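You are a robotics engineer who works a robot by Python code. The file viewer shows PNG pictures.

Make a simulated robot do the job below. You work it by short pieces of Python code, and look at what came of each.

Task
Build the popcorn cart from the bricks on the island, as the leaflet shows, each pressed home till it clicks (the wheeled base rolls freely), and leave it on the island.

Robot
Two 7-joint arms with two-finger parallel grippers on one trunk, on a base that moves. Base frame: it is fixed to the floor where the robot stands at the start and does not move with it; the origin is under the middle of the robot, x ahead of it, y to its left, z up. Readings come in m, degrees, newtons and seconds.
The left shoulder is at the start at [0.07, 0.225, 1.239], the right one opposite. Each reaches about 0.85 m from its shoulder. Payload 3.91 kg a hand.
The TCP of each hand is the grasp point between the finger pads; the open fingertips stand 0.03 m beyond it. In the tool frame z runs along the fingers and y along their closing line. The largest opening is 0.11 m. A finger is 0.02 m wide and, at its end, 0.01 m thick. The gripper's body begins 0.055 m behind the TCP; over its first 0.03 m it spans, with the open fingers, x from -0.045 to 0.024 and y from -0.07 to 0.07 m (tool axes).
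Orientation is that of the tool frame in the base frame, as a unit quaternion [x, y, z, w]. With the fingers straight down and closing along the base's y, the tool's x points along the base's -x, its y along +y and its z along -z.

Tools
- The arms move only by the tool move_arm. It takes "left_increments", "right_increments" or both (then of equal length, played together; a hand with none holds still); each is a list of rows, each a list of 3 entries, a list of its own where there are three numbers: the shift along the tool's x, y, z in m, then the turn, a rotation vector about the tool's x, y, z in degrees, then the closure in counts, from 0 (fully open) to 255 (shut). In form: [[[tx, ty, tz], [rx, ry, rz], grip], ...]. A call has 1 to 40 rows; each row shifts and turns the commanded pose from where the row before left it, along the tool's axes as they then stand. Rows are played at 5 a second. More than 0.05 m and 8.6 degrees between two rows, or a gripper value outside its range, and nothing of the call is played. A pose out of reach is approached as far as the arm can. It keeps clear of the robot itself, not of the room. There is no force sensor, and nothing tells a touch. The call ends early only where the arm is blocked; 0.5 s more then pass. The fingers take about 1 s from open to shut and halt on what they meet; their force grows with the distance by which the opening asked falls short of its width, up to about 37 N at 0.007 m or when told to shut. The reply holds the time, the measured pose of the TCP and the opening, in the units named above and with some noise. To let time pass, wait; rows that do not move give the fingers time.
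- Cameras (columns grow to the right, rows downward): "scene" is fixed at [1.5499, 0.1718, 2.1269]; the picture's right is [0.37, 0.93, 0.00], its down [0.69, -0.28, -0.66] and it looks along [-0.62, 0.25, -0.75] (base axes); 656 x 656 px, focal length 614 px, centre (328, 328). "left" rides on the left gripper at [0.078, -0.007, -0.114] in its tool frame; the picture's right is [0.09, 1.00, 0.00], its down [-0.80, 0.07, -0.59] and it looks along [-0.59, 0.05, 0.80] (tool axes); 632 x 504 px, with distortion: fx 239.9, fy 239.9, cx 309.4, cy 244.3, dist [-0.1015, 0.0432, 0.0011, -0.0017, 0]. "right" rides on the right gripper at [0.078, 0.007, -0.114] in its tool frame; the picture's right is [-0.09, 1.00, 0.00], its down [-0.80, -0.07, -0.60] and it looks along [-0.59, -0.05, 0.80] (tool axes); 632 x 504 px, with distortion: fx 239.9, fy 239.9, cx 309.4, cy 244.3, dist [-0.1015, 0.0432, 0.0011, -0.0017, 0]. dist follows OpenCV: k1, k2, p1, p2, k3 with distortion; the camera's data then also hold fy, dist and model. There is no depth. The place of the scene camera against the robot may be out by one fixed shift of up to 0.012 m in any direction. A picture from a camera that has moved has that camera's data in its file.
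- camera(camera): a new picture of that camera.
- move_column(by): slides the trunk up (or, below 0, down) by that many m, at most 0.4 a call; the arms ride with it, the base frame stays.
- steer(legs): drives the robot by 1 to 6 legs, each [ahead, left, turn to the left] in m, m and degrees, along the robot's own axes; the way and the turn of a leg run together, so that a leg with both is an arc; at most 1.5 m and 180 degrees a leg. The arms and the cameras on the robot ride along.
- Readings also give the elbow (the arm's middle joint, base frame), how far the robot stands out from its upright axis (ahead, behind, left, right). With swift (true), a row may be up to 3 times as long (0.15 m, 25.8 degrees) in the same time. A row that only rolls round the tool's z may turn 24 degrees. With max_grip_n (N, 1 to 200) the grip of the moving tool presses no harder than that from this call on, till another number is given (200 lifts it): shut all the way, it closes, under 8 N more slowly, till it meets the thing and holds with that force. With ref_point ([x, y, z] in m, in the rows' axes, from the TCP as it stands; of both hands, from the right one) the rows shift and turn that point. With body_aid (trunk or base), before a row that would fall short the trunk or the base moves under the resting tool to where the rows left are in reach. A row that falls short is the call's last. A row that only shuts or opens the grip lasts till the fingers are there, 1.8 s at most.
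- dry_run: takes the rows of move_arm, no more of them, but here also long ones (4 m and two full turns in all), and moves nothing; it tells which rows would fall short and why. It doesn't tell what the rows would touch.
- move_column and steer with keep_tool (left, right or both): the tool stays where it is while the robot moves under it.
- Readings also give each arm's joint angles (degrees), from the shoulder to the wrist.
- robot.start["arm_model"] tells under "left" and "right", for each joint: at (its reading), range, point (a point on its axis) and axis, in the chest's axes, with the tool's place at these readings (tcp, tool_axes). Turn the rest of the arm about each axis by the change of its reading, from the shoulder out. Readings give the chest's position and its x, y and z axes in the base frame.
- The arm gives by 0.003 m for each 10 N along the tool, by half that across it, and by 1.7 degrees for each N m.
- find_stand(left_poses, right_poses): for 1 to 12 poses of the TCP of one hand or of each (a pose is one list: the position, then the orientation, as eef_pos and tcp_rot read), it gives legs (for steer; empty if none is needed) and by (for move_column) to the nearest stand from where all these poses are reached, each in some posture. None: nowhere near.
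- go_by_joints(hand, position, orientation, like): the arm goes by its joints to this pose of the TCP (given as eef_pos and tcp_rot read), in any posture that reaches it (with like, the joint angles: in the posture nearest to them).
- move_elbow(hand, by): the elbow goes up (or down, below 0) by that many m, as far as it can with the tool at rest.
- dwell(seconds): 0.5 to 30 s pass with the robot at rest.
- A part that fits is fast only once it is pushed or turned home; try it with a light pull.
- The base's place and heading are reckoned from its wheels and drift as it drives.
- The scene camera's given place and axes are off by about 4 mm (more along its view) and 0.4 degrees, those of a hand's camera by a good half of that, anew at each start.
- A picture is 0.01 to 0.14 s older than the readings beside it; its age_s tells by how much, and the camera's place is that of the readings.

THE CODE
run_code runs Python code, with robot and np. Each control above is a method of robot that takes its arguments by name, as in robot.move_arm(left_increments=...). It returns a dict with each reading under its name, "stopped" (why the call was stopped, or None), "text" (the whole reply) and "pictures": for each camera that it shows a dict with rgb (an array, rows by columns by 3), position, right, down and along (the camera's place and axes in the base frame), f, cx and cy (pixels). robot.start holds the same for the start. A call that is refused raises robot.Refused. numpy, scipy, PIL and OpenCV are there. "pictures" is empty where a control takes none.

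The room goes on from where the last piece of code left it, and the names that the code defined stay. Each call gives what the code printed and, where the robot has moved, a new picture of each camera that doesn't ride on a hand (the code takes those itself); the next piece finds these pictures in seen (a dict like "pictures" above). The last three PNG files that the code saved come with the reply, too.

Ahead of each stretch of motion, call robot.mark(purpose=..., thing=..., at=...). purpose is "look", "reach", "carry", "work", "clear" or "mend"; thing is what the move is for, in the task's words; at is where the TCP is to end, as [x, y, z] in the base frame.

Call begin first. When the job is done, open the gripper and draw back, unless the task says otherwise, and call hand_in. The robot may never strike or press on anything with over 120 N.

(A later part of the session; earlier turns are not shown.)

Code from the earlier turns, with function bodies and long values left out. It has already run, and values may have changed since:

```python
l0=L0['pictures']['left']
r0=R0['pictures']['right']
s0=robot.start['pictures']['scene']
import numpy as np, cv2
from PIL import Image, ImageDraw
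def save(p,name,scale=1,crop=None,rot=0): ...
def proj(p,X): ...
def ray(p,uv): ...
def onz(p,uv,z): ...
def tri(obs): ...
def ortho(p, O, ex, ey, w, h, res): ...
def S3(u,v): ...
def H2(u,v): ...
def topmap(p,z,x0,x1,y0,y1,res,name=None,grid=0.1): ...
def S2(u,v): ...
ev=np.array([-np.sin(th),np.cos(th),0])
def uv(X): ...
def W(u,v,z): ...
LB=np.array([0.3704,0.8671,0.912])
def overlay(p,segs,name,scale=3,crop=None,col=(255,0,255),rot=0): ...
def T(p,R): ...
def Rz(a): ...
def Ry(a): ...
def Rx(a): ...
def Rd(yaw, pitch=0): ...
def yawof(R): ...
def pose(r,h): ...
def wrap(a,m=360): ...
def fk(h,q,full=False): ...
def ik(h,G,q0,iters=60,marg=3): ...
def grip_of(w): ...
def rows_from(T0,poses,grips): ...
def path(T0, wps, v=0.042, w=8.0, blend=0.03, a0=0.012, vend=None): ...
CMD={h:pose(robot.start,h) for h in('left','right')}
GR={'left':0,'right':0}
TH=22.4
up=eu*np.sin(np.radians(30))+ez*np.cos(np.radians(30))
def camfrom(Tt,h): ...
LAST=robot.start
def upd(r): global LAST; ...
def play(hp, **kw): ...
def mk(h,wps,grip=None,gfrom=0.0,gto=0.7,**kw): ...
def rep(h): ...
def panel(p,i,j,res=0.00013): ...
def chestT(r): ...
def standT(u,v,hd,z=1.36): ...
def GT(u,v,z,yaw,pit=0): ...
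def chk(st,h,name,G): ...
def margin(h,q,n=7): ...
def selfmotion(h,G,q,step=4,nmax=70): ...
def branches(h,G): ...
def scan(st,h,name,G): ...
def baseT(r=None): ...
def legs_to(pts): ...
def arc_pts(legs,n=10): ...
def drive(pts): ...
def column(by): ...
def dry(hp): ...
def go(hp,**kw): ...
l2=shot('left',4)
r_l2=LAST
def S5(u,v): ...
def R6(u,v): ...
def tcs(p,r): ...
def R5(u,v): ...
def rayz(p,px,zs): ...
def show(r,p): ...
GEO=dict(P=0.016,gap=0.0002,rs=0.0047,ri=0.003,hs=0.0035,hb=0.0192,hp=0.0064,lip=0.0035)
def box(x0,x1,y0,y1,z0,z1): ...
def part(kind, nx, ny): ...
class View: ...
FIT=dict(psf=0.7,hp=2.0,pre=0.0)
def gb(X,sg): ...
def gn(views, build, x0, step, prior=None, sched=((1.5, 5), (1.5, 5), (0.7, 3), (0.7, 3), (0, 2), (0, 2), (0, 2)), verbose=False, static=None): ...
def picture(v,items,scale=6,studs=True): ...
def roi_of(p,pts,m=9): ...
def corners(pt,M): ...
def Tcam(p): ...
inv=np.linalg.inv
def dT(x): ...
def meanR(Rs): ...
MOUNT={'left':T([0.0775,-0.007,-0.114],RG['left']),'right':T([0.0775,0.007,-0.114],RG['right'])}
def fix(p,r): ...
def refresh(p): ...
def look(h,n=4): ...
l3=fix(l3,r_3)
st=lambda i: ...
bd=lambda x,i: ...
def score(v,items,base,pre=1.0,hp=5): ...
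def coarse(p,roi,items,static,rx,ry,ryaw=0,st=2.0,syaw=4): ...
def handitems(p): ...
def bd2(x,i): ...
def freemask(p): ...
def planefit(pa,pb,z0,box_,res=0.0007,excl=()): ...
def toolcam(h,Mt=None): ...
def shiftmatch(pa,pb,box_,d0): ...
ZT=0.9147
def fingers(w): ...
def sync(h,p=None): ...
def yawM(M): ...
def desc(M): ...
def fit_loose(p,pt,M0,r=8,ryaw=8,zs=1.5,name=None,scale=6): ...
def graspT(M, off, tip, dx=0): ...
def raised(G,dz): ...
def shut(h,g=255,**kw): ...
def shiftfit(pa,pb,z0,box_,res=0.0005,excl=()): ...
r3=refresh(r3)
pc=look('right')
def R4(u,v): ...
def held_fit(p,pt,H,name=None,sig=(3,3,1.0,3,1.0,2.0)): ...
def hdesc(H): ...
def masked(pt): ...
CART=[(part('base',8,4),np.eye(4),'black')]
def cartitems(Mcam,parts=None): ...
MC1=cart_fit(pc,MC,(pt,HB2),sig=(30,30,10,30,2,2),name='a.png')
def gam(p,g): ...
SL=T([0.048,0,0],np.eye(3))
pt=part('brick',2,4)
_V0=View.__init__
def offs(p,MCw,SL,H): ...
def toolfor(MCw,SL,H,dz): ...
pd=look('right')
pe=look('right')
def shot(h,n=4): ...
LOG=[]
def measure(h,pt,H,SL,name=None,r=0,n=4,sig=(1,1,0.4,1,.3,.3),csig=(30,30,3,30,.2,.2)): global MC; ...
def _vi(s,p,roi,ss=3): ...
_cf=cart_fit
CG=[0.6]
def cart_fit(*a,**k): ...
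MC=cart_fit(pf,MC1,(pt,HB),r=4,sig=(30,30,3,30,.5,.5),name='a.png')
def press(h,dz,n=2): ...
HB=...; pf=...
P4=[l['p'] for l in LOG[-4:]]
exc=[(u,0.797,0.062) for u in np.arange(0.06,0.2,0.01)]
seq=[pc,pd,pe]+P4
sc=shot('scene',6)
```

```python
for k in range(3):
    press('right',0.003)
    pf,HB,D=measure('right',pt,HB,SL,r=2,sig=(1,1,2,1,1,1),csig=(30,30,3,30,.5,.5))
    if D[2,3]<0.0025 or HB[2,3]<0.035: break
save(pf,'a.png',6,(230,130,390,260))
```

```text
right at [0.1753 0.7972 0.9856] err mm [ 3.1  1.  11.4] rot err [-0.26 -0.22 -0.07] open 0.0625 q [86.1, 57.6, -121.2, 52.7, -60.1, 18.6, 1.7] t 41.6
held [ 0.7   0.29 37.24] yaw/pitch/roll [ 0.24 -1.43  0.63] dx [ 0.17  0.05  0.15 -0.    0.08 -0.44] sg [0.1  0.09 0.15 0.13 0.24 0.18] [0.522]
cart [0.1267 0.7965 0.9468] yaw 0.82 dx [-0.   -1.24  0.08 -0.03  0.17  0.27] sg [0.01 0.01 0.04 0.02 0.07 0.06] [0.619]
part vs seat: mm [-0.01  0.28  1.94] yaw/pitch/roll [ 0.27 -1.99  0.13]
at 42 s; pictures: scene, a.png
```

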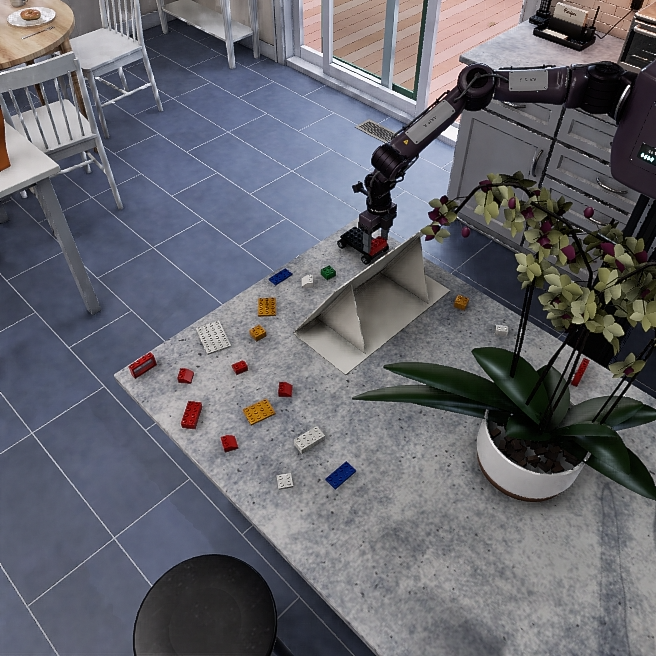

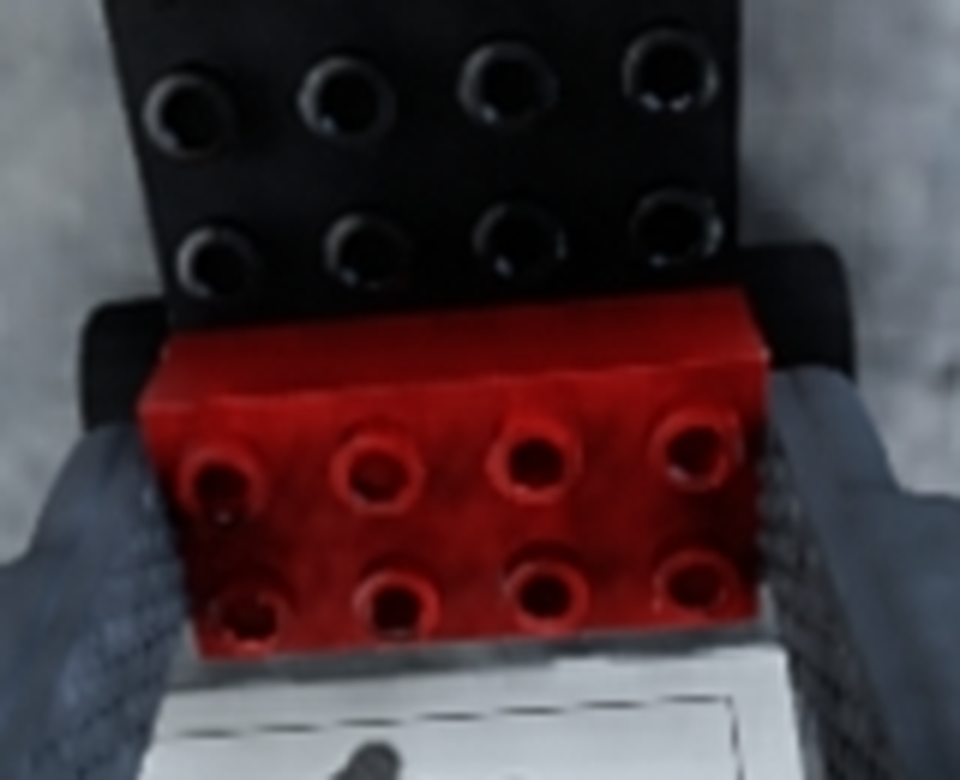

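```python
press('right',0.004)
pf,HB,D=measure('right',pt,HB,SL,r=2,sig=(1,1,2,1,1,1),csig=(30,30,3,30,.5,.5))
```

```text
right at [0.1754 0.7973 0.9854] err mm [ 3.2  1.1 15.2] rot err [-0.39 -0.13  0.05] open 0.0625 q [85.6, 57.1, -121.1, 51.8, -59.9, 18.9, 1.5] t 42.7
held [ 0.59  0.25 37.19] yaw/pitch/roll [ 0.18 -1.69  0.49] dx [ 0.11 -0.03  0.05 -0.06 -0.14 -0.26] sg [0.11 0.09 0.15 0.12 0.23 0.18] [0.543]
cart [0.1267 0.7965 0.9468] yaw 0.84 dx [ 0.04 -0.    0.07  0.02  0.12 -0.11] sg [0.01 0.01 0.04 0.02 0.07 0.06] [0.623]
part vs seat: mm [0.1  0.24 1.63] yaw/pitch/roll [ 0.2  -2.   -0.21]
at 43 s; pictures: scene
```

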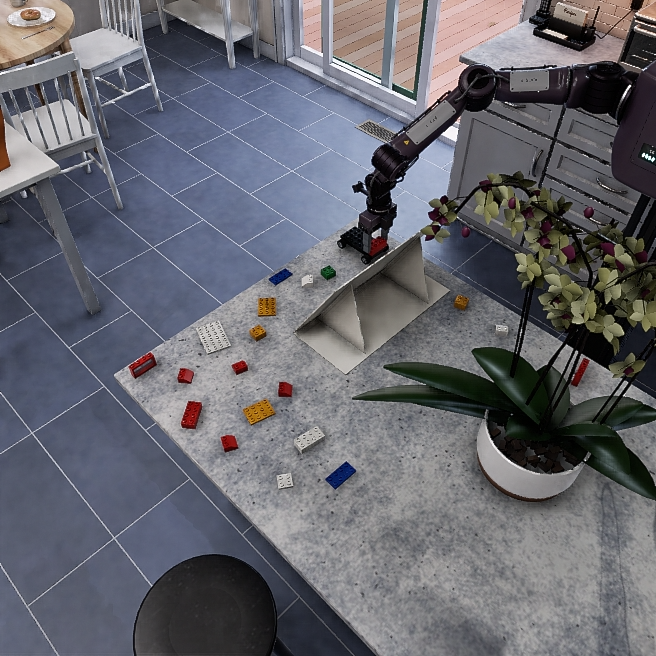

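```python
p_seat=pf; H_seat=HB.copy(); MC_seat=MC.copy()
press('right',-0.019,n=4)
MC=raised(MC,0.004)
pg,HB,D=measure('right',pt,HB,SL,r=2,sig=(1,1,2,1,1,1),csig=(30,30,5,30,2,3),name='a.png')
```

```text
right at [0.1731 0.7979 0.9895] err mm [0.8 0.8 0.3] rot err [ 0.19 -0.13  0.27] open 0.0625 q [87.1, 58.8, -120.8, 54.4, -61.2, 17.7, 1.4] t 44.1
held [ 0.75  0.01 37.33] yaw/pitch/roll [-0.01 -1.19 -0.06] dx [-0.17 -0.25 -0.12 -0.19 -0.56  0.5 ] sg [0.1  0.08 0.15 0.12 0.22 0.17] [0.49]
cart [0.1247 0.7972 0.9505] yaw 0.97 dx [-2.02  0.72 -0.32  0.13  0.2  -0.47] sg [0.01 0.01 0.04 0.02 0.07 0.06] [0.623]
part vs seat: mm [-0.06 -0.01  1.5 ] yaw/pitch/roll [-0.01 -1.48 -0.72]
at 44 s; pictures: scene, a.png
```

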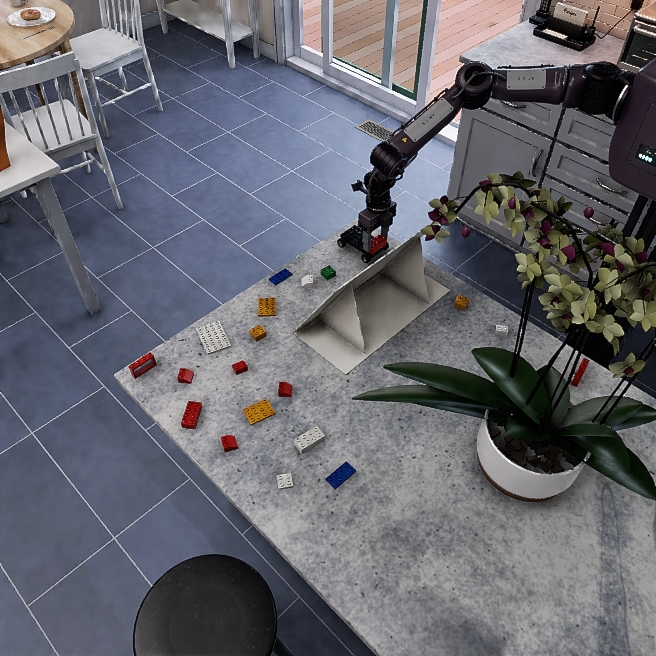

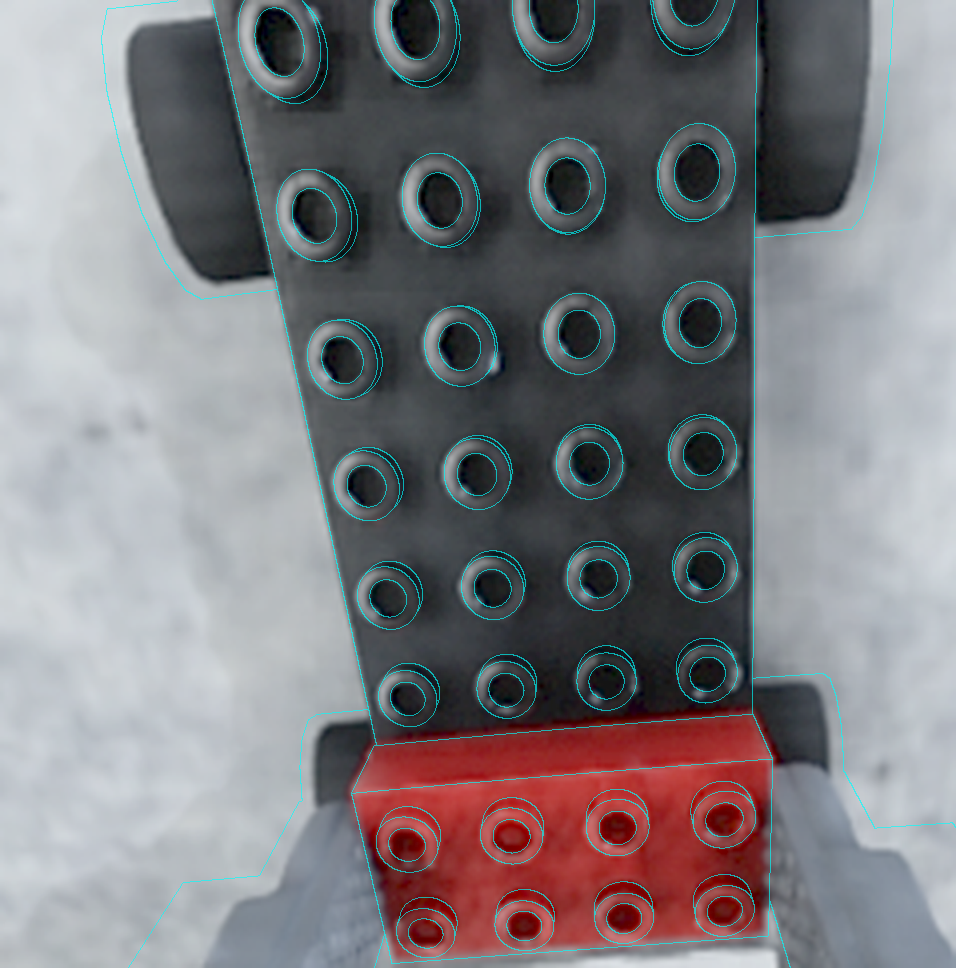

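```python
win=part('window',1,4)
Mw=fit_loose(r3,win,T(W(0.8275,0.8385,ZT),Rz(TH+8)),r=8,ryaw=8,zs=0.5,name='a.png',scale=8)
MOUNT['left'][:3,3]=[0.0775-0.0015,-0.007+0.0014,-0.114]; refresh(l3)
Mw2=fit_loose(l3,win,Mw,r=8,ryaw=0,zs=0.5,name='b.png',scale=10)
B=baseT(); print(inv(B)@Mw[:,3])
yw=yawM(Mw)-TH; c=uv(Mw[:3,3])[0]
for yy in (yw,yw+180):
    wps=[raised(CMD['right'],0.045),GT(0.27,0.97,1.04,0),GT(0.46,0.99,1.04,yy*0.3),GT(c[0]-0.05,0.93,1.04,yy),GT(c[0],c[1],1.015,yy),GT(c[0],c[1],0.965,yy)]
    hp={'right':mk('right',wps,blend=0.04)}; print(len(hp['right'][0]),dry(hp))
```

```text
fit [0.8287 0.835  0.9148] yaw 12.75 dx [ 0.71 -3.66  0.12  4.75] sg [0.18 0.24 0.41 0.35] [0.768]
fit [0.8315 0.8338 0.9152] yaw 13.11 dx [ 2.46 -1.75  0.38  0.36] sg [0.22 0.2  0.28 0.39] [0.669]
[0.4795 0.1033 0.9148 1.    ]
25 every row is in reach
37 every row is in reach
at 44 s; pictures: scene, a.png, b.png
```

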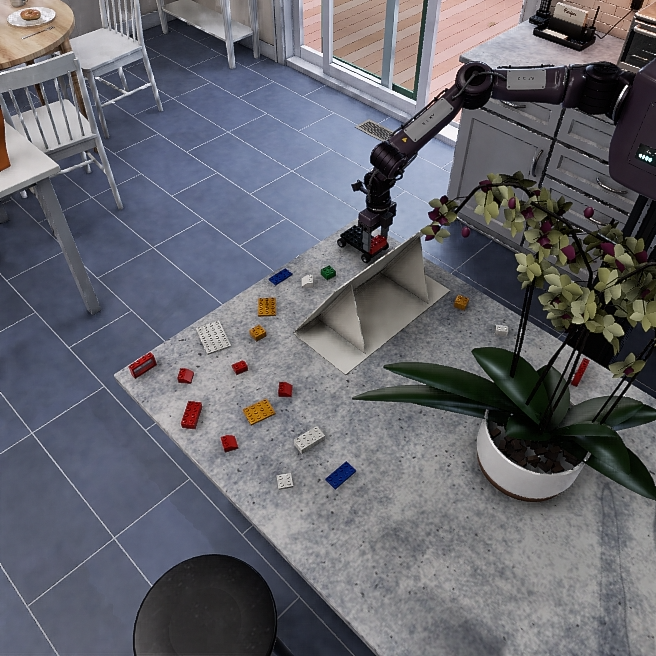

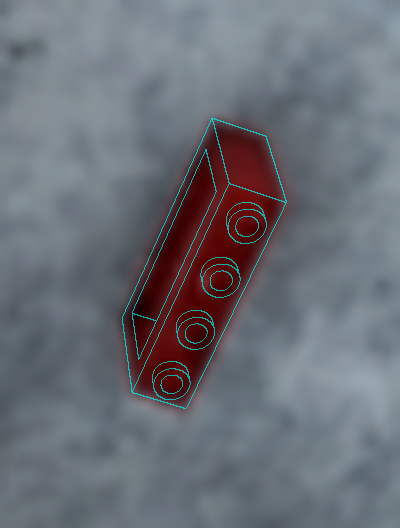

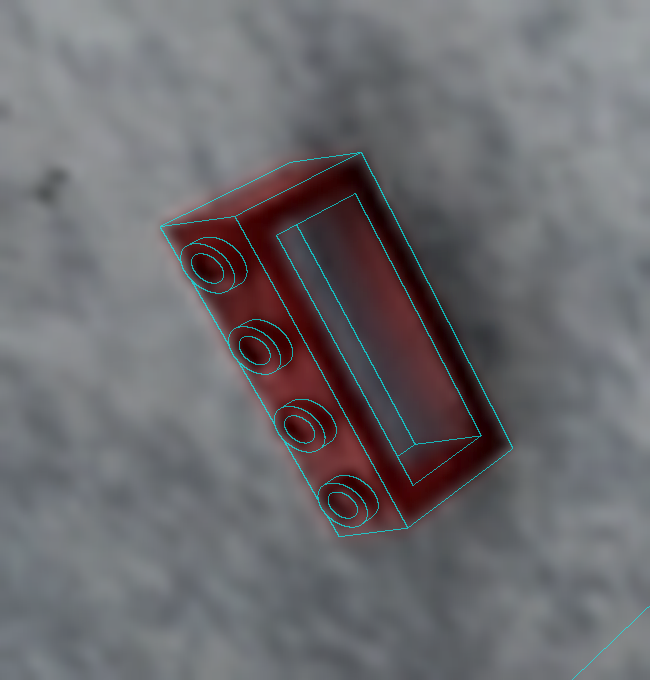

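```python
def release(h,down,w,wps,**kw):
    P0=CMD[h]; ps=[raised(P0,-down*0.6),raised(P0,-down),raised(P0,-down)] if down else []; gs=[GR[h]]*len(ps); P1=ps[-1] if ps else P0
    g=grip_of(w); ps+=[P1.copy()]; gs+=[g]
    play({h:(ps,gs)})
CART.append((pt,SL.copy(),'red'))
MC=raised(MC,-0.0037)
robot.mark(purpose='clear',thing='red 2x4 brick',at=raised(CMD['right'],0.04)[:3,3].tolist())
release('right',0.0042,0.086,None); rep('right')
ph=look('right'); MC=cart_fit(ph,MC,r=2,sig=(30,30,3,30,.3,.3))
sync('right',ph)
wps=[raised(CMD['right'],0.05),GT(0.27,0.97,1.04,0),GT(0.46,0.99,1.04,4),GT(c[0]-0.05,0.93,1.04,yw),GT(c[0],c[1],1.005,yw)]
robot.mark(purpose='reach',thing='window behind the leaflet',at=W(c[0],c[1],0.957).tolist())
go({'right':mk('right',wps,blend=0.035)})
pi_=look('right'); Mw=fit_loose(pi_,win,Mw,r=6,ryaw=4,name='a.png',scale=8)
```

```text
right at [0.1725 0.7978 0.9851] err mm [0.3 0.5 0.1] rot err [-0.08  0.05  0.27] open 0.0854 q [86.5, 58.4, -120.7, 53.9, -60.7, 17.7, 1.5] t 45.5
cart [0.1239 0.7974 0.9467] yaw 1.06 dx [-0.83  0.25 -0.14  0.09 -0.6   0.34] sg [0.01 0.01 0.03 0.01 0.05 0.04] [0.633]
right at [0.8302 0.8374 1.0028] err mm [ 0.5  2.8 -2.2] rot err [-0.4   0.11 -0.23] open 0.0854 q [87.4, -12.7, -114.4, 60.7, -67.7, 8.6, 65.2] t 51.3
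fit [0.8286 0.8343 0.9149] yaw 12.73 dx [-0.23 -0.61  0.12 -0.02] sg [0.07 0.04 0.16 0.09] [0.719]
at 51 s; pictures: scene, a.png
```

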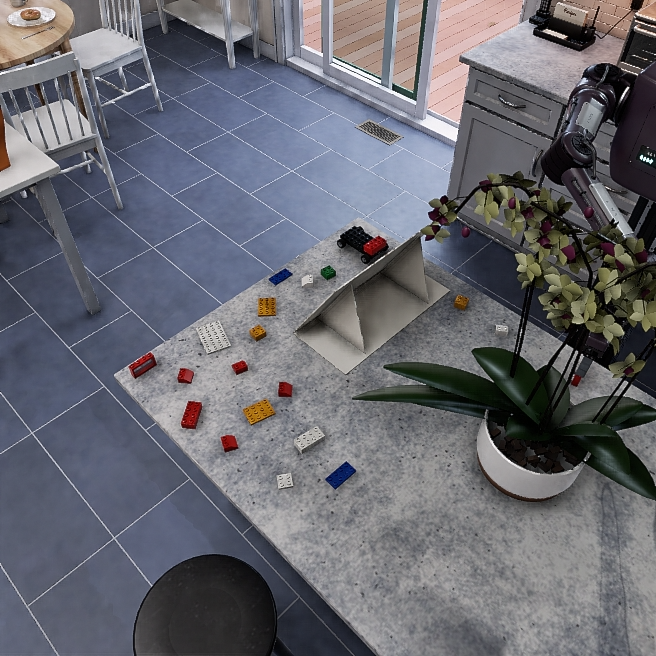

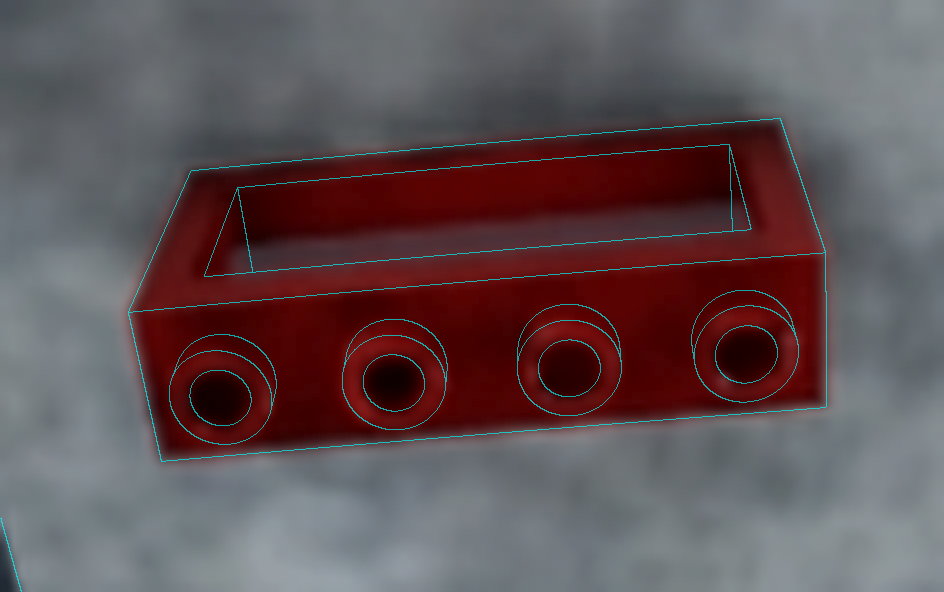

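```python
src=open('lib3.py').read()
src=src.replace("Lb[bb][m]=1 if so.get('mask') else k0+f[m]","Lb[bb][m]=1 if so.get('mask') else k0+(np.array(so['map'])[f[m]] if 'map' in so else f[m])")
src=src.replace("box(-a,a,b-w,b,u,h-t)]\n","box(-a,a,b-w,b,u,h-t),box(-.001,.001,-b+w,b-w,u,h-t)]\n        S[0]['map']=[0,1,2,3,4,30]; S[2]['map']=[0,1,2,31,4,5]; S[3]['map']=[0,1,31,3,4,5]; S[4]['map']=[29]*6\n")
src=src.replace("s.I=p['rgb'][y0:y1,x0:x1].astype(np.float32)","s.raw=p['rgb'][y0:y1,x0:x1].astype(np.float32); s.I=(255*(s.raw/255)**FIT['gam']).astype(np.float32)")
src=src.replace("Image.fromarray(v.I.astype(np.uint8))","Image.fromarray(v.raw.astype(np.uint8))")
open('lib3.py','w').write(src)
_G,_F,_fing=dict(GEO),dict(FIT),fingers
exec(src); GEO.update(_G); FIT.update(_F); fingers=_fing
GEO.update(wtop=0.0065,wbot=0.0075,wpost=0.0065); win=part('window',1,4)
Mw=fit_loose(pi_,win,Mw,r=0)
def grasp(h,p,M,pt,off,tip,dx=0,name=None,g=255,**kw):
    sync(h,p); G=graspT(M,off,tip,dx); top=CMD[h][2,3]-G[2,3]
    ps,gs=mk(h,[raised(G,top*0.62),G],blend=0.008,a0=0.009,vend=0.006)
    hp={h:(ps+[G.copy(),G.copy()],gs+[gs[-1],g])}; t=dry(hp); assert 'every row' in t,t
    play(hp,**kw); rep(h)
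    q=look(h); Mq=fit_loose(q,pt,T(np.r_[(q['tool']@inv(G)@M)[:2,3],M[2,3]],M[:3,:3]),r=4,ryaw=0,name=name); H=inv(q['tool'])@Mq; print('in hand',hdesc(H)); return q,H
robot.mark(purpose='reach',thing='window',at=graspT(Mw,0,0.012)[:3,3].tolist())
pj,HW=grasp('right',pi_,Mw,win,0,0.012,name='a.png')
```

```text
fit [0.8287 0.8343 0.9148] yaw 12.70 dx [ 0.05 -0.02 -0.09 -0.03] sg [0.06 0.03 0.14 0.07] [0.804]
right at [0.8276 0.8325 0.9581] err mm [-0.3 -2.1  1.3] rot err [0.29 0.21 0.43] open 0.0626 q [81.7, -15.6, -118.3, 52.2, -64.3, 9.1, 60.7] t 54.2
fit [0.8276 0.8327 0.9153] yaw 13.00 dx [-0.04 -0.01  0.41  0.3 ] sg [0.06 0.05 0.1  0.06] [0.735]
in hand [ 0.04 -0.01 42.84] yaw/pitch/roll [-0.1   0.03 -0.27]
at 54 s; pictures: scene, a.png
```

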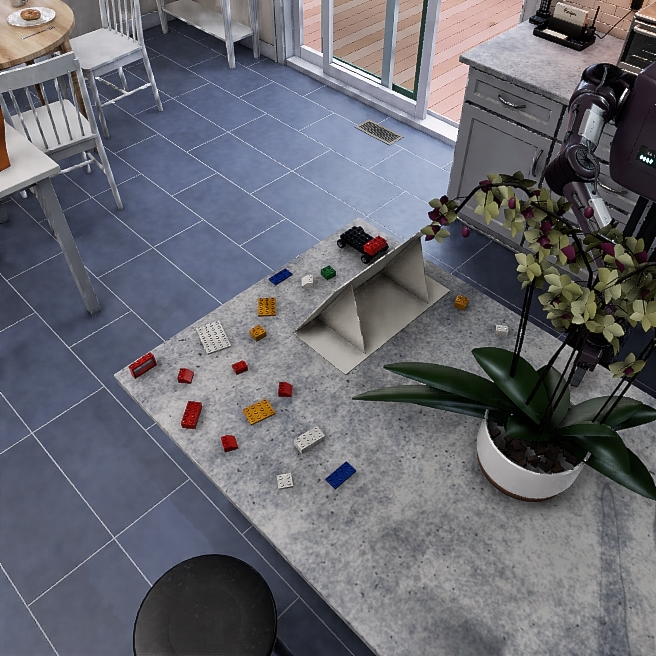

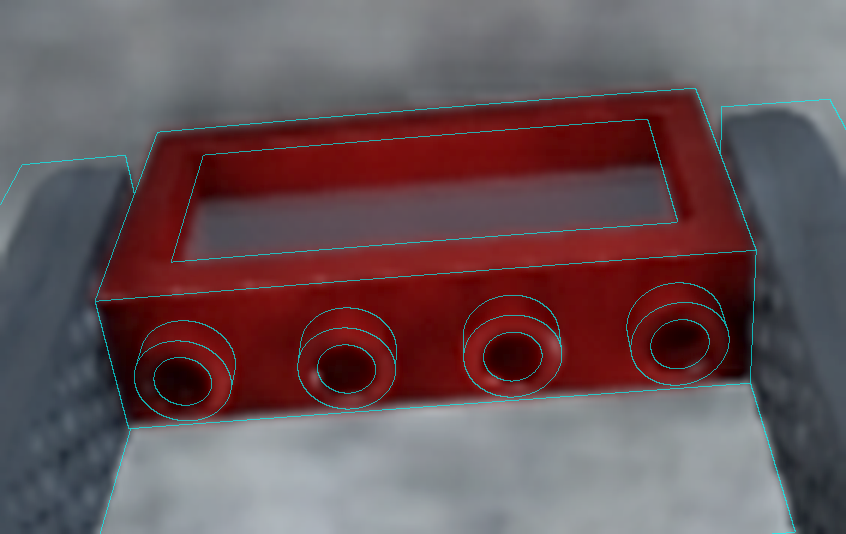

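```python
r0f=fix(dict(r0,hand='right'),robot.start); l0f=fix(dict(l0,hand='left'),robot.start); l2f=fix(l2,r_l2)
for n,sp in dict(C=S2(768,731),D=S2(706,797),A=S2(945,702)).items():
    for m,rp in dict(a=H2(1025,648),b=H2(1092,651),c=H2(1143,730)).items():
        X,e=tri([(s0,sp),(r0f,rp)]); q=proj(l2f,X)[0]
        if np.abs(e).max()<12: print(n,m,uv(X)[0],e,'l2rot',1264-2*q[0],1008-2*q[1])
sc=shot('scene',8)
PARTS=dict(
 winA=(part('window',1,4),(143,365),0.019,0),
 redA=(part('brick',2,4),(191,414),0.012,0),
 w24=(part('brick',2,4),(309.5,438.5),0.012,0),
 opA=(part('plate',3,4),(266.5,306),0.006,0),
 opB=(part('plate',3,4),(259,411),0.006,0),
 blA=(part('plate',2,4),(280,276),0.006,0),
 blB=(part('plate',2,4),(340.5,474.5),0.006,0),
 o22A=(part('brick',2,2),(257.5,332),0.012,0),
 w22=(part('plate',2,2),(284.5,480.5),0.006,0),
 w46=(part('plate',6,4),(213,336.5),0.006,0),
 green=(part('brick',2,2),(328,272),0.012,0),
 s1=(part('slope',2,2),(185.5,375.5),0.010,0),
 s2=(part('slope',2,2),(239.5,367),0.010,0),
 s3=(part('slope',2,2),(285,389),0.010,0),
 s4=(part('slope',2,2),(229,442.5),0.010,0),
 wsA=(part('slope',2,2),(307,281),0.010,0),
 wsB=(part('slope',2,2),(501,328.5),0.010,0),
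 o22B=(part('brick',2,2),(461,301),0.012,0))
PIXOFF=0.0
POS={}; tiles=[]
for n,(q,px,hz,_) in PARTS.items():
    X=onz(sc,[px],ZT+hz)[0]; M0=T([X[0],X[1],ZT],Rz(TH)); Ci=inv(Tcam(sc)); bd=lambda x,i=0:[(q,Ci@M0@dT(x),2)]
    roi=(px[0]-24,px[1]-22,px[0]+24,px[1]+22); v=View(sc,roi,ss=2); per=360 if q['kind']=='slope' else (90 if abs(q['a']-q['b'])<1e-4 else 180)
    best=max(((score(v,bd([x,y,0,a]),None,pre=0.5),[x,y,0,a]) for a in np.arange(-per/2,per/2,6) for x,y in((0,0),(2.5,0),(-2.5,0),(0,2.5),(0,-2.5))),key=lambda t:t[0])
    x,sg,info=gn([View(sc,roi,ss=4)],bd,best[1],[.3,.3,.3,.8],prior=([0]*4,[30,30,0.01,1000]),sched=((0.7,3),)*3+((0,2),)*3)
    POS[n]=M0@dT(x); print(n,desc(POS[n]),info); tiles.append(picture(v,bd(x),5))
Image.fromarray(np.vstack([np.hstack([t[:215,:235] for t in tiles[i:i+6]]) for i in(0,6,12)])).save('a.png')
```

```text
C c [0.5523 0.3624 1.1193] [array([-0.8,  1.3]), array([2.4, 0.6])] l2rot 845.0212575160222 778.9141445431688
D a [0.5182 0.3097 1.0202] [array([-0.6,  0.8]), array([1.1, 0.1])] l2rot 916.6825678126265 917.9637097149373
winA [0.0461 0.0586 0.9147] yaw 0.04 [0.343]
redA [0.2428 0.0614 0.9147] yaw 38.61 [0.542]
w24 [0.4829 0.211  0.9147] yaw -9.42 [0.556]
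opA [0.0962 0.4158 0.9147] yaw 49.89 [0.513]
opB [0.3415 0.1809 0.9147] yaw -14.65 [0.499]
blA [0.0336 0.5208 0.9147] yaw -1.01 [0.584]
blB [0.5919 0.202  0.9147] yaw -1.53 [0.599]
o22A [0.1562 0.334  0.9147] yaw -5.37 [0.49]
w22 [0.5179 0.1054 0.9147] yaw -32.37 [0.611]
w46 [0.082  0.2453 0.9147] yaw -18.93 [0.493]
green [0.1219 0.6243 0.9147] yaw -8.53 [0.611]
s1 [0.139  0.1183 0.9147] yaw -140.13 [0.631]
s2 [0.2074 0.2321 0.9147] yaw -17.50 [0.655]
s3 [0.3406 0.2655 0.9147] yaw -136.23 [0.642]
s4 [0.3627 0.0779 0.9147] yaw -113.22 [0.613]
wsA [0.1052 0.5577 0.9147] yaw 48.04 [0.536]
wsB [0.5888 0.7992 0.9147] yaw -53.08 [0.363]
o22B [0.4598 0.7993 0.9147] yaw 20.70 [0.26]
at 54 s; pictures: a.png
```

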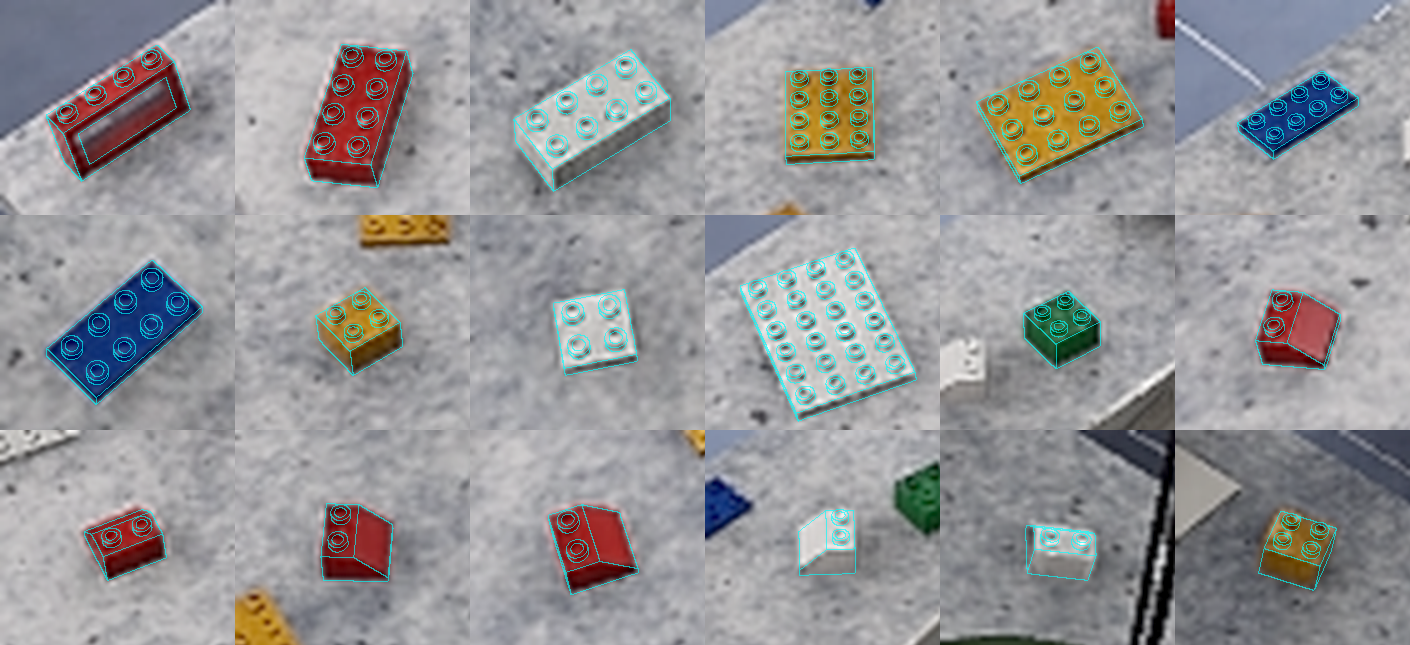

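```python
def best_margin(st,h,G):
    bs=branches(h,inv(st)@G); b=(-1,None)
    for br in bs:
        for q in br:
            if q[5]>-50 and margin(h,q,6)>b[0]: b=(margin(h,q,6),q)
    return b
def ptask(n,off,tip): return graspT(POS[n],off,tip)
tasks=dict(w24=ptask('w24',0,.008),redA=ptask('redA',180,.008),opB=ptask('opB',0,.001),opA=ptask('opA',180,.001),blA=ptask('blA',0,.001),o22=ptask('o22A',0,.008),w22=ptask('w22',0,.001),winA=ptask('winA',180,.012),s3=ptask('s3',0,.008),s4=ptask('s4',0,.008),blB=ptask('blB',-90,.001),cart=GT(.107,.775,.985,0),roof=GT(.12,.775,1.07,0))
print(' '*24,' '.join('%9s'%k for k in tasks))
for (u,v,hd,z) in[(-0.24,0.08,-25,1.39),(-0.26,0.14,-25,1.39),(-0.26,0.16,-35,1.39),(-0.25,0.12,-40,1.39),(-0.27,0.2,-45,1.39),(-0.25,0.12,-30,1.34),(-0.30,0.2,-20,1.39)]:
    st=standT(u,v,hd,z); out=[]
    for k,G in tasks.items():
        m,q=best_margin(st,'left',G); out.append('%3d/%4d '%(m,q[6]) if q is not None else '     none')
    print('%5.2f %5.2f %4d %5.2f   '%(u,v,hd,z),' '.join(out))
print('table leg',uv(onz(sc,[(95,312),(120,208)],0.0)),'table top',uv(onz(sc,[(60,165),(0,192)],0.75)))
```

```text
w24      redA       opB       opA       blA       o22       w22      winA        s3        s4       blB      cart      roof
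-0.24  0.08  -25  1.39     21/ 115   24/  30   25/ 132   22/ -16   28/ 103   23/ 127       none  21/  24   25/   1   25/  42       none  48/ 129   37/ 142 
-0.26  0.14  -25  1.39         none  24/  32   26/ 136   20/  -3   22/ 103   25/ 139       none  22/  25   25/   7   23/  40       none  39/ 117   28/  80 
-0.26  0.16  -35  1.39     22/ 121   24/  35   25/ 138   17/  -6   21/ 128   20/ 139       none  23/  31   26/   9   26/  46       none  42/ 141   34/ 144 
-0.25  0.12  -40  1.39     25/ 121   25/  34   27/ 135   19/ -13   28/ 126   19/ 127    0/ 118   18/  30   27/   3   24/  46       none  17/  51   19/  84 
-0.27  0.20  -45  1.39     24/ 126   24/  37   26/ 142   15/  -4   19/ 130   18/ 141       none  22/  34   27/  11   25/  49       none  12/  84   22/ 153 
-0.25  0.12  -30  1.34     19/ 122   23/  38   21/ 139   13/ -13   18/ 127   16/ 135       none  17/  35   20/   6   22/  47       none  39/ 142   30/ 146 
-0.30  0.20  -20  1.39         none  23/  26   23/ 130   26/  11   21/ 117   25/ 150       none  24/  20   24/   5       none      none  41/  95   32/  94 
table leg [[-1.1574  0.3331  0.    ]
 [-1.7688  0.8472  0.    ]] table top [[-1.1819  0.4323  0.75  ]
 [-1.177   0.1857  0.75  ]]
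at 54 s; pictures: none, as the robot has not moved
```

```python
sync('right',pj); B=baseT()
robot.mark(purpose='carry',thing='window',at=W(-0.08,-0.32,1.10).tolist())
go({'right':mk('right',[raised(CMD['right'],0.06),GT(0.72,0.95,1.06,5),B@T([0.31,-0.42,1.08],Rd(80))],blend=0.04)})
pts=[(-0.05,1.37,-60),(-0.44,0.98,-28),(-0.34,0.14,-28)]
lg=legs_to(pts); ap=np.array([uv(B[:3,3])[0][:2] for B in arc_pts(lg,10)]); print(np.hypot(np.maximum(0,0.017-ap[:,0]),np.maximum(0,ap[:,1]-0.8975)).min())
robot.mark(purpose='reach',thing='white 2x4 brick',at=W(0.483,0.211,0.953).tolist())
drive(pts); rep('left'); rep('right')
pl=look('left'); save(pl,'a.png',2)
```

```text
right at [0.3002 0.9881 1.0785] err mm [ 0.3  1.5 -1.5] rot err [ 0.    0.   -0.05] open 0.0626 q [104.3, 99.6, -113.8, 122.8, -83.0, -7.2, 33.4] t 59.0
0.35699999999999993
robot at [-0.3589  0.0837] heading -28.4 t 71.2
left at [0.1735 0.3061 1.2612] err mm [ 2.3 -1.2  1.2] rot err [-0.   -0.    0.04] open 0.1104 q [7.8, 128.0, -10.2, 115.4, -71.1, 33.3, 114.9] t 71.2
right at [-0.2861 -0.4289  1.0786] err mm [-1.8  3.9 -1.4] rot err [ 0.16 -0.02 -0.35] open 0.0626 q [104.3, 99.6, -113.8, 122.7, -83.0, -7.1, 33.3] t 71.2
at 71 s; pictures: scene, a.png
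```

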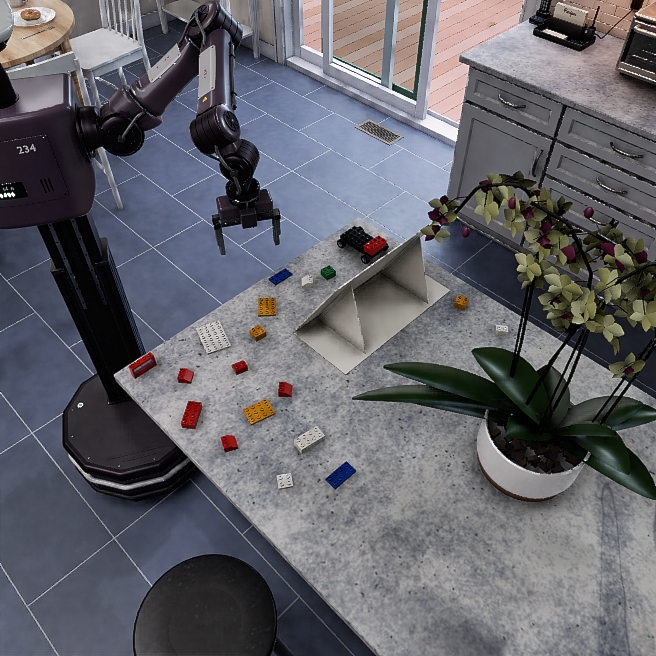

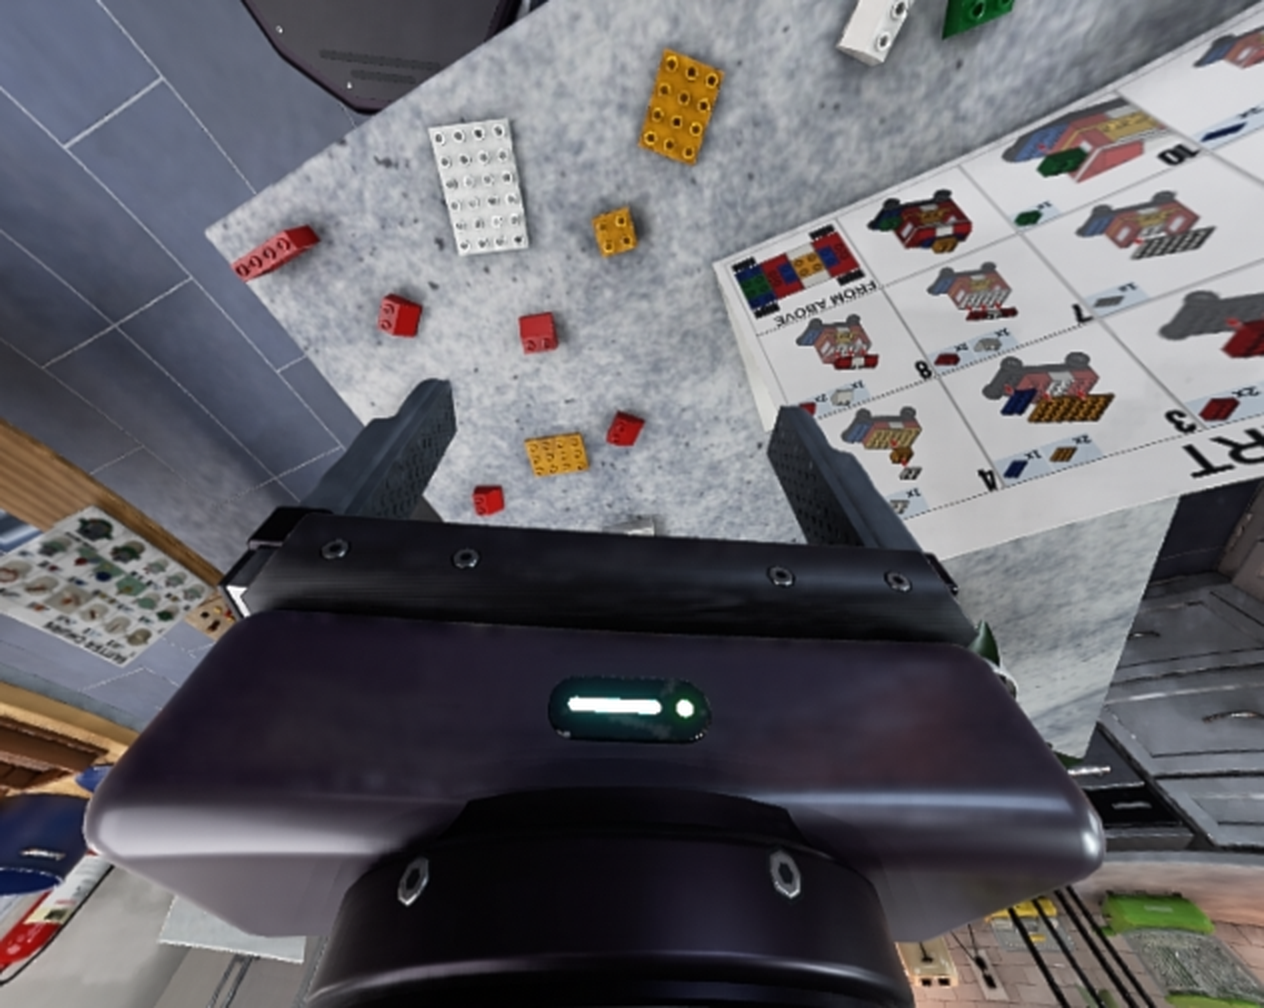

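```python
MOUNT['left'][:3,3]=[0.0790,-0.0058,-0.1195]; refresh(pl)
pxs=dict(w46=H2(479,187),opA=H2(682,108),o22A=H2(615,231),opB=H2(557,454),s1=H2(399,315),s2=H2(538,333),s3=H2(625,429),winA=H2(277,252))
got={}
for n,px in pxs.items():
    q,_,hz,_=PARTS[n]; X=onz(pl,[px],ZT+hz)[0]; print(n,end=' ')
    got[n]=fit_loose(pl,q,T([X[0],X[1],ZT],POS[n][:3,:3]),r=4,ryaw=4,zs=10 if n in('w46','opA') else 0.3)
def rigid2(a,b):
    a=np.array(a)[:,:2]; b=np.array(b)[:,:2]; am,bm=a.mean(0),b.mean(0); H=(a-am).T@(b-bm); t=np.degrees(np.arctan2(H[0,1]-H[1,0],H[0,0]+H[1,1]))
    R=Rz(t); M=T(np.r_[bm-R[:2,:2]@am,0],R); print('res mm',np.round((a@R[:2,:2].T+M[:2,3]-b)*1e3,1).tolist(),'rot',round(t,2)); return M
DR=rigid2([POS[n][:3,3] for n in got],[got[n][:3,3] for n in got])
Bm=inv(DR)@baseT(); print('robot in map',desc(Bm))
im=ortho(pl,(DR@np.r_[LB+up*0.105-ev*0.1,1])[:3],DR[:3,:3]@-ev,DR[:3,:3]@-up,0.33,0.11,0.00025); Image.fromarray(im).save('a.png')
```

```text
w46 fit [0.081  0.2214 0.916 ] yaw -18.65 dx [3.34 2.19 1.28 0.28] sg [0.05 0.07 0.18 0.08] [0.72]
opA fit [0.0948 0.392  0.9155] yaw 49.82 dx [-1.13 -2.15  0.83 -0.06] sg [0.08 0.08 0.35 0.14] [0.651]
o22A fit [0.1546 0.3107 0.9147] yaw -6.86 dx [ 0.78 -0.19 -0.04 -1.49] sg [0.17 0.15 0.28 0.54] [0.637]
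opB fit [0.3414 0.1569 0.9148] yaw -14.31 dx [2.63 0.01 0.1  0.34] sg [0.16 0.15 0.22 0.29] [0.574]
s1 fit [0.1386 0.0925 0.9147] yaw -139.84 dx [-1.18  1.95 -0.02  0.29] sg [0.17 0.23 0.28 0.68] [0.673]
s2 fit [0.2074 0.2067 0.9146] yaw -15.40 dx [ 0.31  0.31 -0.06  2.11] sg [0.23 0.18 0.27 0.64] [0.653]
s3 fit [0.3405 0.2422 0.9147] yaw -135.17 dx [-2.33  1.67  0.01  1.06] sg [0.3  0.32 0.29 1.19] [0.673]
winA fit [0.0453 0.0323 0.9147] yaw 0.42 dx [ 0.76 -0.89  0.04  0.38] sg [0.09 0.18 0.24 0.26] [0.706]
res mm [[0.6, -0.7], [0.4, -0.9], [1.0, -0.9], [-0.4, -0.0], [-0.3, 1.1], [-1.0, 0.7], [-0.4, -0.8], [0.1, 1.5]] rot 0.2
robot in map [-0.3587  0.1101  0.    ] yaw -28.60
at 71 s; pictures: a.png
```

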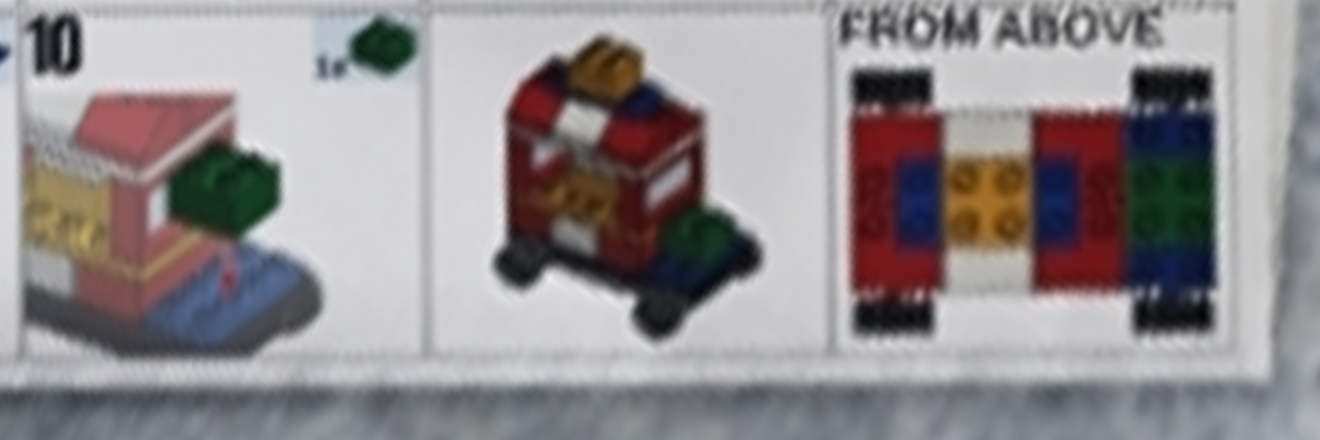

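```python
MOUNT['left'][:3,3]=[0.0786,-0.0058,-0.1187]
lib6 = r'''
def _obst():
    P=[W(0.213+0.149*s,v,0.915+0.257*s) for s in np.linspace(0,1,16) for v in np.linspace(0.405,0.827,22)]
    P+=[W(0.35+0.05*s,v,1.15-0.235*s) for s in np.linspace(0,1,10) for v in(0.48,0.755)]
    for tip,mid in(((0.552,0.362,1.119),(0.69,0.43,1.16)),((0.518,0.31,1.02),(0.68,0.39,1.09)),((0.655,0.535,1.11),(0.74,0.54,1.15)),((0.93,0.66,1.1),(0.89,0.58,1.09))):
        for s in np.linspace(0,1,14):
            c=(1-s)**2*np.array(tip)+2*s*(1-s)*np.array(mid)+s*s*np.array((0.85,0.5,1.08)); w=0.035*np.sin(np.pi*min(s*1.3,0.8))
            for k in(-1,0,1): P.append(W(c[0]-0.4*k*w,c[1]+k*w,c[2]))
    P+=[W(u,v,z) for u in np.arange(0.55,1.1,0.05) for v in(0.47,0.55,0.62) for z in(1.33,1.42,1.52)]
    return np.array(P)
OB=_obst()
def MG(u,v,z,yaw,pit=0): return DR@GT(u,v,z,yaw,pit)
def muv(M): return uv((inv(DR)@M)[:3,3])[0]
def myaw(R): return wrap(yawof(DR[:3,:3].T@R)-TH)
def segd(P,a,b):
    t=np.clip((P-a)@(b-a)/((b-a)@(b-a)),0,1); return np.linalg.norm(P-a-t[:,None]*(b-a),axis=1).min()
def boxd(Pl,lo,hi): return np.linalg.norm(np.maximum(np.maximum(np.array(lo)-Pl,Pl-np.array(hi)),0),axis=1).min()
def clearance(h,ps,extra=None):
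    P=OB@DR[:3,:3].T+DR[:3,3]; C=chestT(LAST); q=np.array(LAST[h+'_joint angles']); dm=hm=9; worst=0
    if extra is not None: P=np.vstack([P,extra])
    for G in ps:
        q,e=ik(h,inv(C)@G,q,marg=1); worst=max(worst,e); J=fk(h,q,True)[1]@C[:3,:3].T+C[:3,3]
        dm=min(dm,segd(P,J[1],J[3])-0.065,segd(P,J[3],J[4])-0.06,segd(P,J[4],J[5])-0.055,segd(P,J[5],J[6])-0.045)
        Pl=(P-G[:3,3])@G[:3,:3]; hm=min(hm,boxd(Pl,(-0.05,-0.078,-0.14),(0.03,0.078,-0.055)),boxd(Pl,(0,-0.03,-0.15),(0.10,0.03,-0.09)),boxd(Pl,(-0.013,-0.07,-0.06),(0.013,0.07,0.04)))
    return round(dm,3),round(hm,3),round(worst,3),np.round(q)
def travel(h,wps,grip=None,mind=0.015,**kw):
    hp={h:mk(h,wps,grip=grip,**kw)}; c=clearance(h,hp[h][0]); print('rows',len(hp[h][0]),'clear',c)
    assert c[0]>mind and c[1]>mind,'too near'
    return go(hp)
def mdrive(pts):
    out=[]
    for u,v,hd in pts:
        M=DR@T(W(u,v,0),Rz(TH+hd)); c=uv(M[:3,3])[0]; out.append((c[0],c[1],yawM(M)-TH))
    drive(out); print('map',desc(inv(DR)@baseT()))
'''
open('lib6.py','w').write(lib6); exec(lib6)
robot.mark(purpose='reach',thing='white 2x4 brick',at=(DR@POS['w24'])[:3,3].tolist())
mdrive([(-0.245,0.09,-28)])
sync('left')
n='w24'; G=graspT(DR@POS[n],0,0.05); 
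wps=[MG(0.33,0.23,1.15,-20),MG(0.44,0.20,1.03,-10),G]
hp={'left':mk('left',wps,grip=grip_of(0.084))}; print(clearance('left',hp['left'][0]),dry(hp))
```

```text
robot at [-0.2408  0.0624] heading -27.8 t 73.1
map [-0.2407  0.0884  0.    ] yaw -28.00
(np.float64(0.132), np.float64(0.034), np.float64(0.046), array([-65., 146.,   5.,  76., -16.,  28., 159.])) left hand would fall short: row 10, 11, 12 (row 10: joint 1, 2 at its end (1 is at the shoulder); short by 0.024 m and 1.0 degrees; another posture of the arm reaches the last pose; with body_aid the robot looks for a place from which the rows are in reach)
at 73 s; pictures: scene
```

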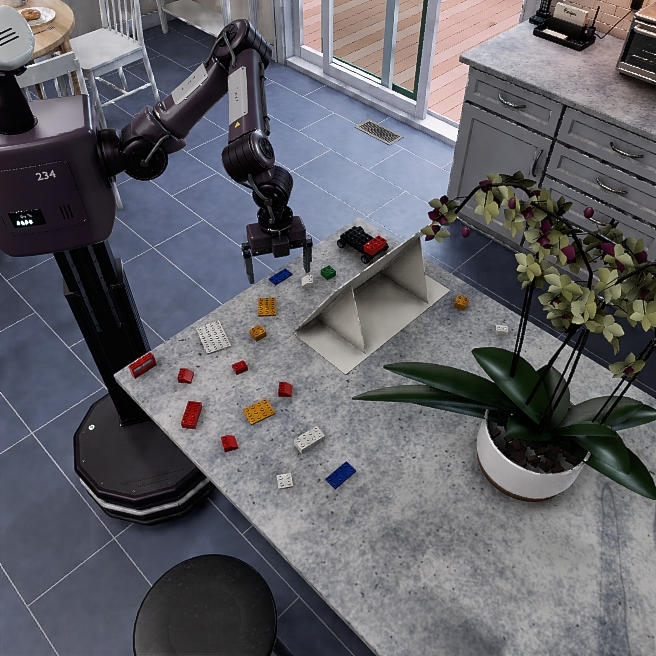

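```python
def clear_q(h,qs):
    P=OB@DR[:3,:3].T+DR[:3,3]; C=chestT(LAST); dm=hm=9; tr=[]
    for q in qs:
        E,J,_=fk(h,q,True); G=C@E; J=J@C[:3,:3].T+C[:3,3]
        dm=min(dm,segd(P,J[1],J[3])-0.065,segd(P,J[3],J[4])-0.06,segd(P,J[4],J[5])-0.055,segd(P,J[5],J[6])-0.045)
        Pl=(P-G[:3,3])@G[:3,:3]; hm=min(hm,boxd(Pl,(-0.05,-0.078,-0.14),(0.03,0.078,-0.055)),boxd(Pl,(0,-0.03,-0.15),(0.10,0.03,-0.09)),boxd(Pl,(-0.013,-0.07,-0.06),(0.013,0.07,0.04))); tr.append(muv(G))
    return round(dm,3),round(hm,3),np.array(tr).round(2)
q0=np.array(LAST['left_joint angles']); print(q0,muv(CMD['left']))
for G in (MG(0.36,0.18,1.10,-15),MG(0.30,0.20,1.15,-20),MG(0.25,0.22,1.12,-20),MG(0.44,0.17,1.10,-10)):
    m,q=best_margin(chestT(LAST),'left',G); print(m,np.round(q)); c=clear_q('left',np.linspace(q0,q,21)); print(c[:2],c[2][::3].tolist())
```

```text
[  8.  128.  -10.3 115.5 -71.2  33.3 114.9] [0.2844 0.3182 1.2602]
14.389561862734638 [ 116.   56. -133.   94.  -68.   13.  138.]
(np.float64(0.074), np.float64(0.017)) [[0.28, 0.32, 1.26], [0.29, 0.34, 1.22], [0.28, 0.32, 1.17], [0.28, 0.27, 1.12], [0.29, 0.22, 1.09], [0.3, 0.18, 1.07], [0.33, 0.17, 1.08]]
7.039933562927985 [ 130.   66. -136.  111.  -77.   11.  138.]
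(np.float64(0.109), np.float64(0.042)) [[0.28, 0.32, 1.26], [0.27, 0.34, 1.23], [0.27, 0.32, 1.18], [0.26, 0.28, 1.15], [0.26, 0.22, 1.13], [0.26, 0.19, 1.12], [0.28, 0.18, 1.13]]
5.776811248117099 [ 130.   76. -137.  121.  -78.    4.  140.]
(np.float64(0.118), np.float64(0.052)) [[0.28, 0.32, 1.26], [0.27, 0.35, 1.23], [0.25, 0.34, 1.18], [0.24, 0.3, 1.14], [0.23, 0.25, 1.12], [0.23, 0.22, 1.11], [0.24, 0.21, 1.11]]
15.130634092878935 [ 107.   45. -129.   69.  -69.   20.  132.]
(np.float64(0.034), np.float64(0.0)) [[0.28, 0.32, 1.26], [0.3, 0.34, 1.22], [0.31, 0.33, 1.16], [0.31, 0.28, 1.1], [0.32, 0.23, 1.06], [0.35, 0.18, 1.04], [0.39, 0.16, 1.06]]
at 73 s; pictures: none, as the robot has not moved
```

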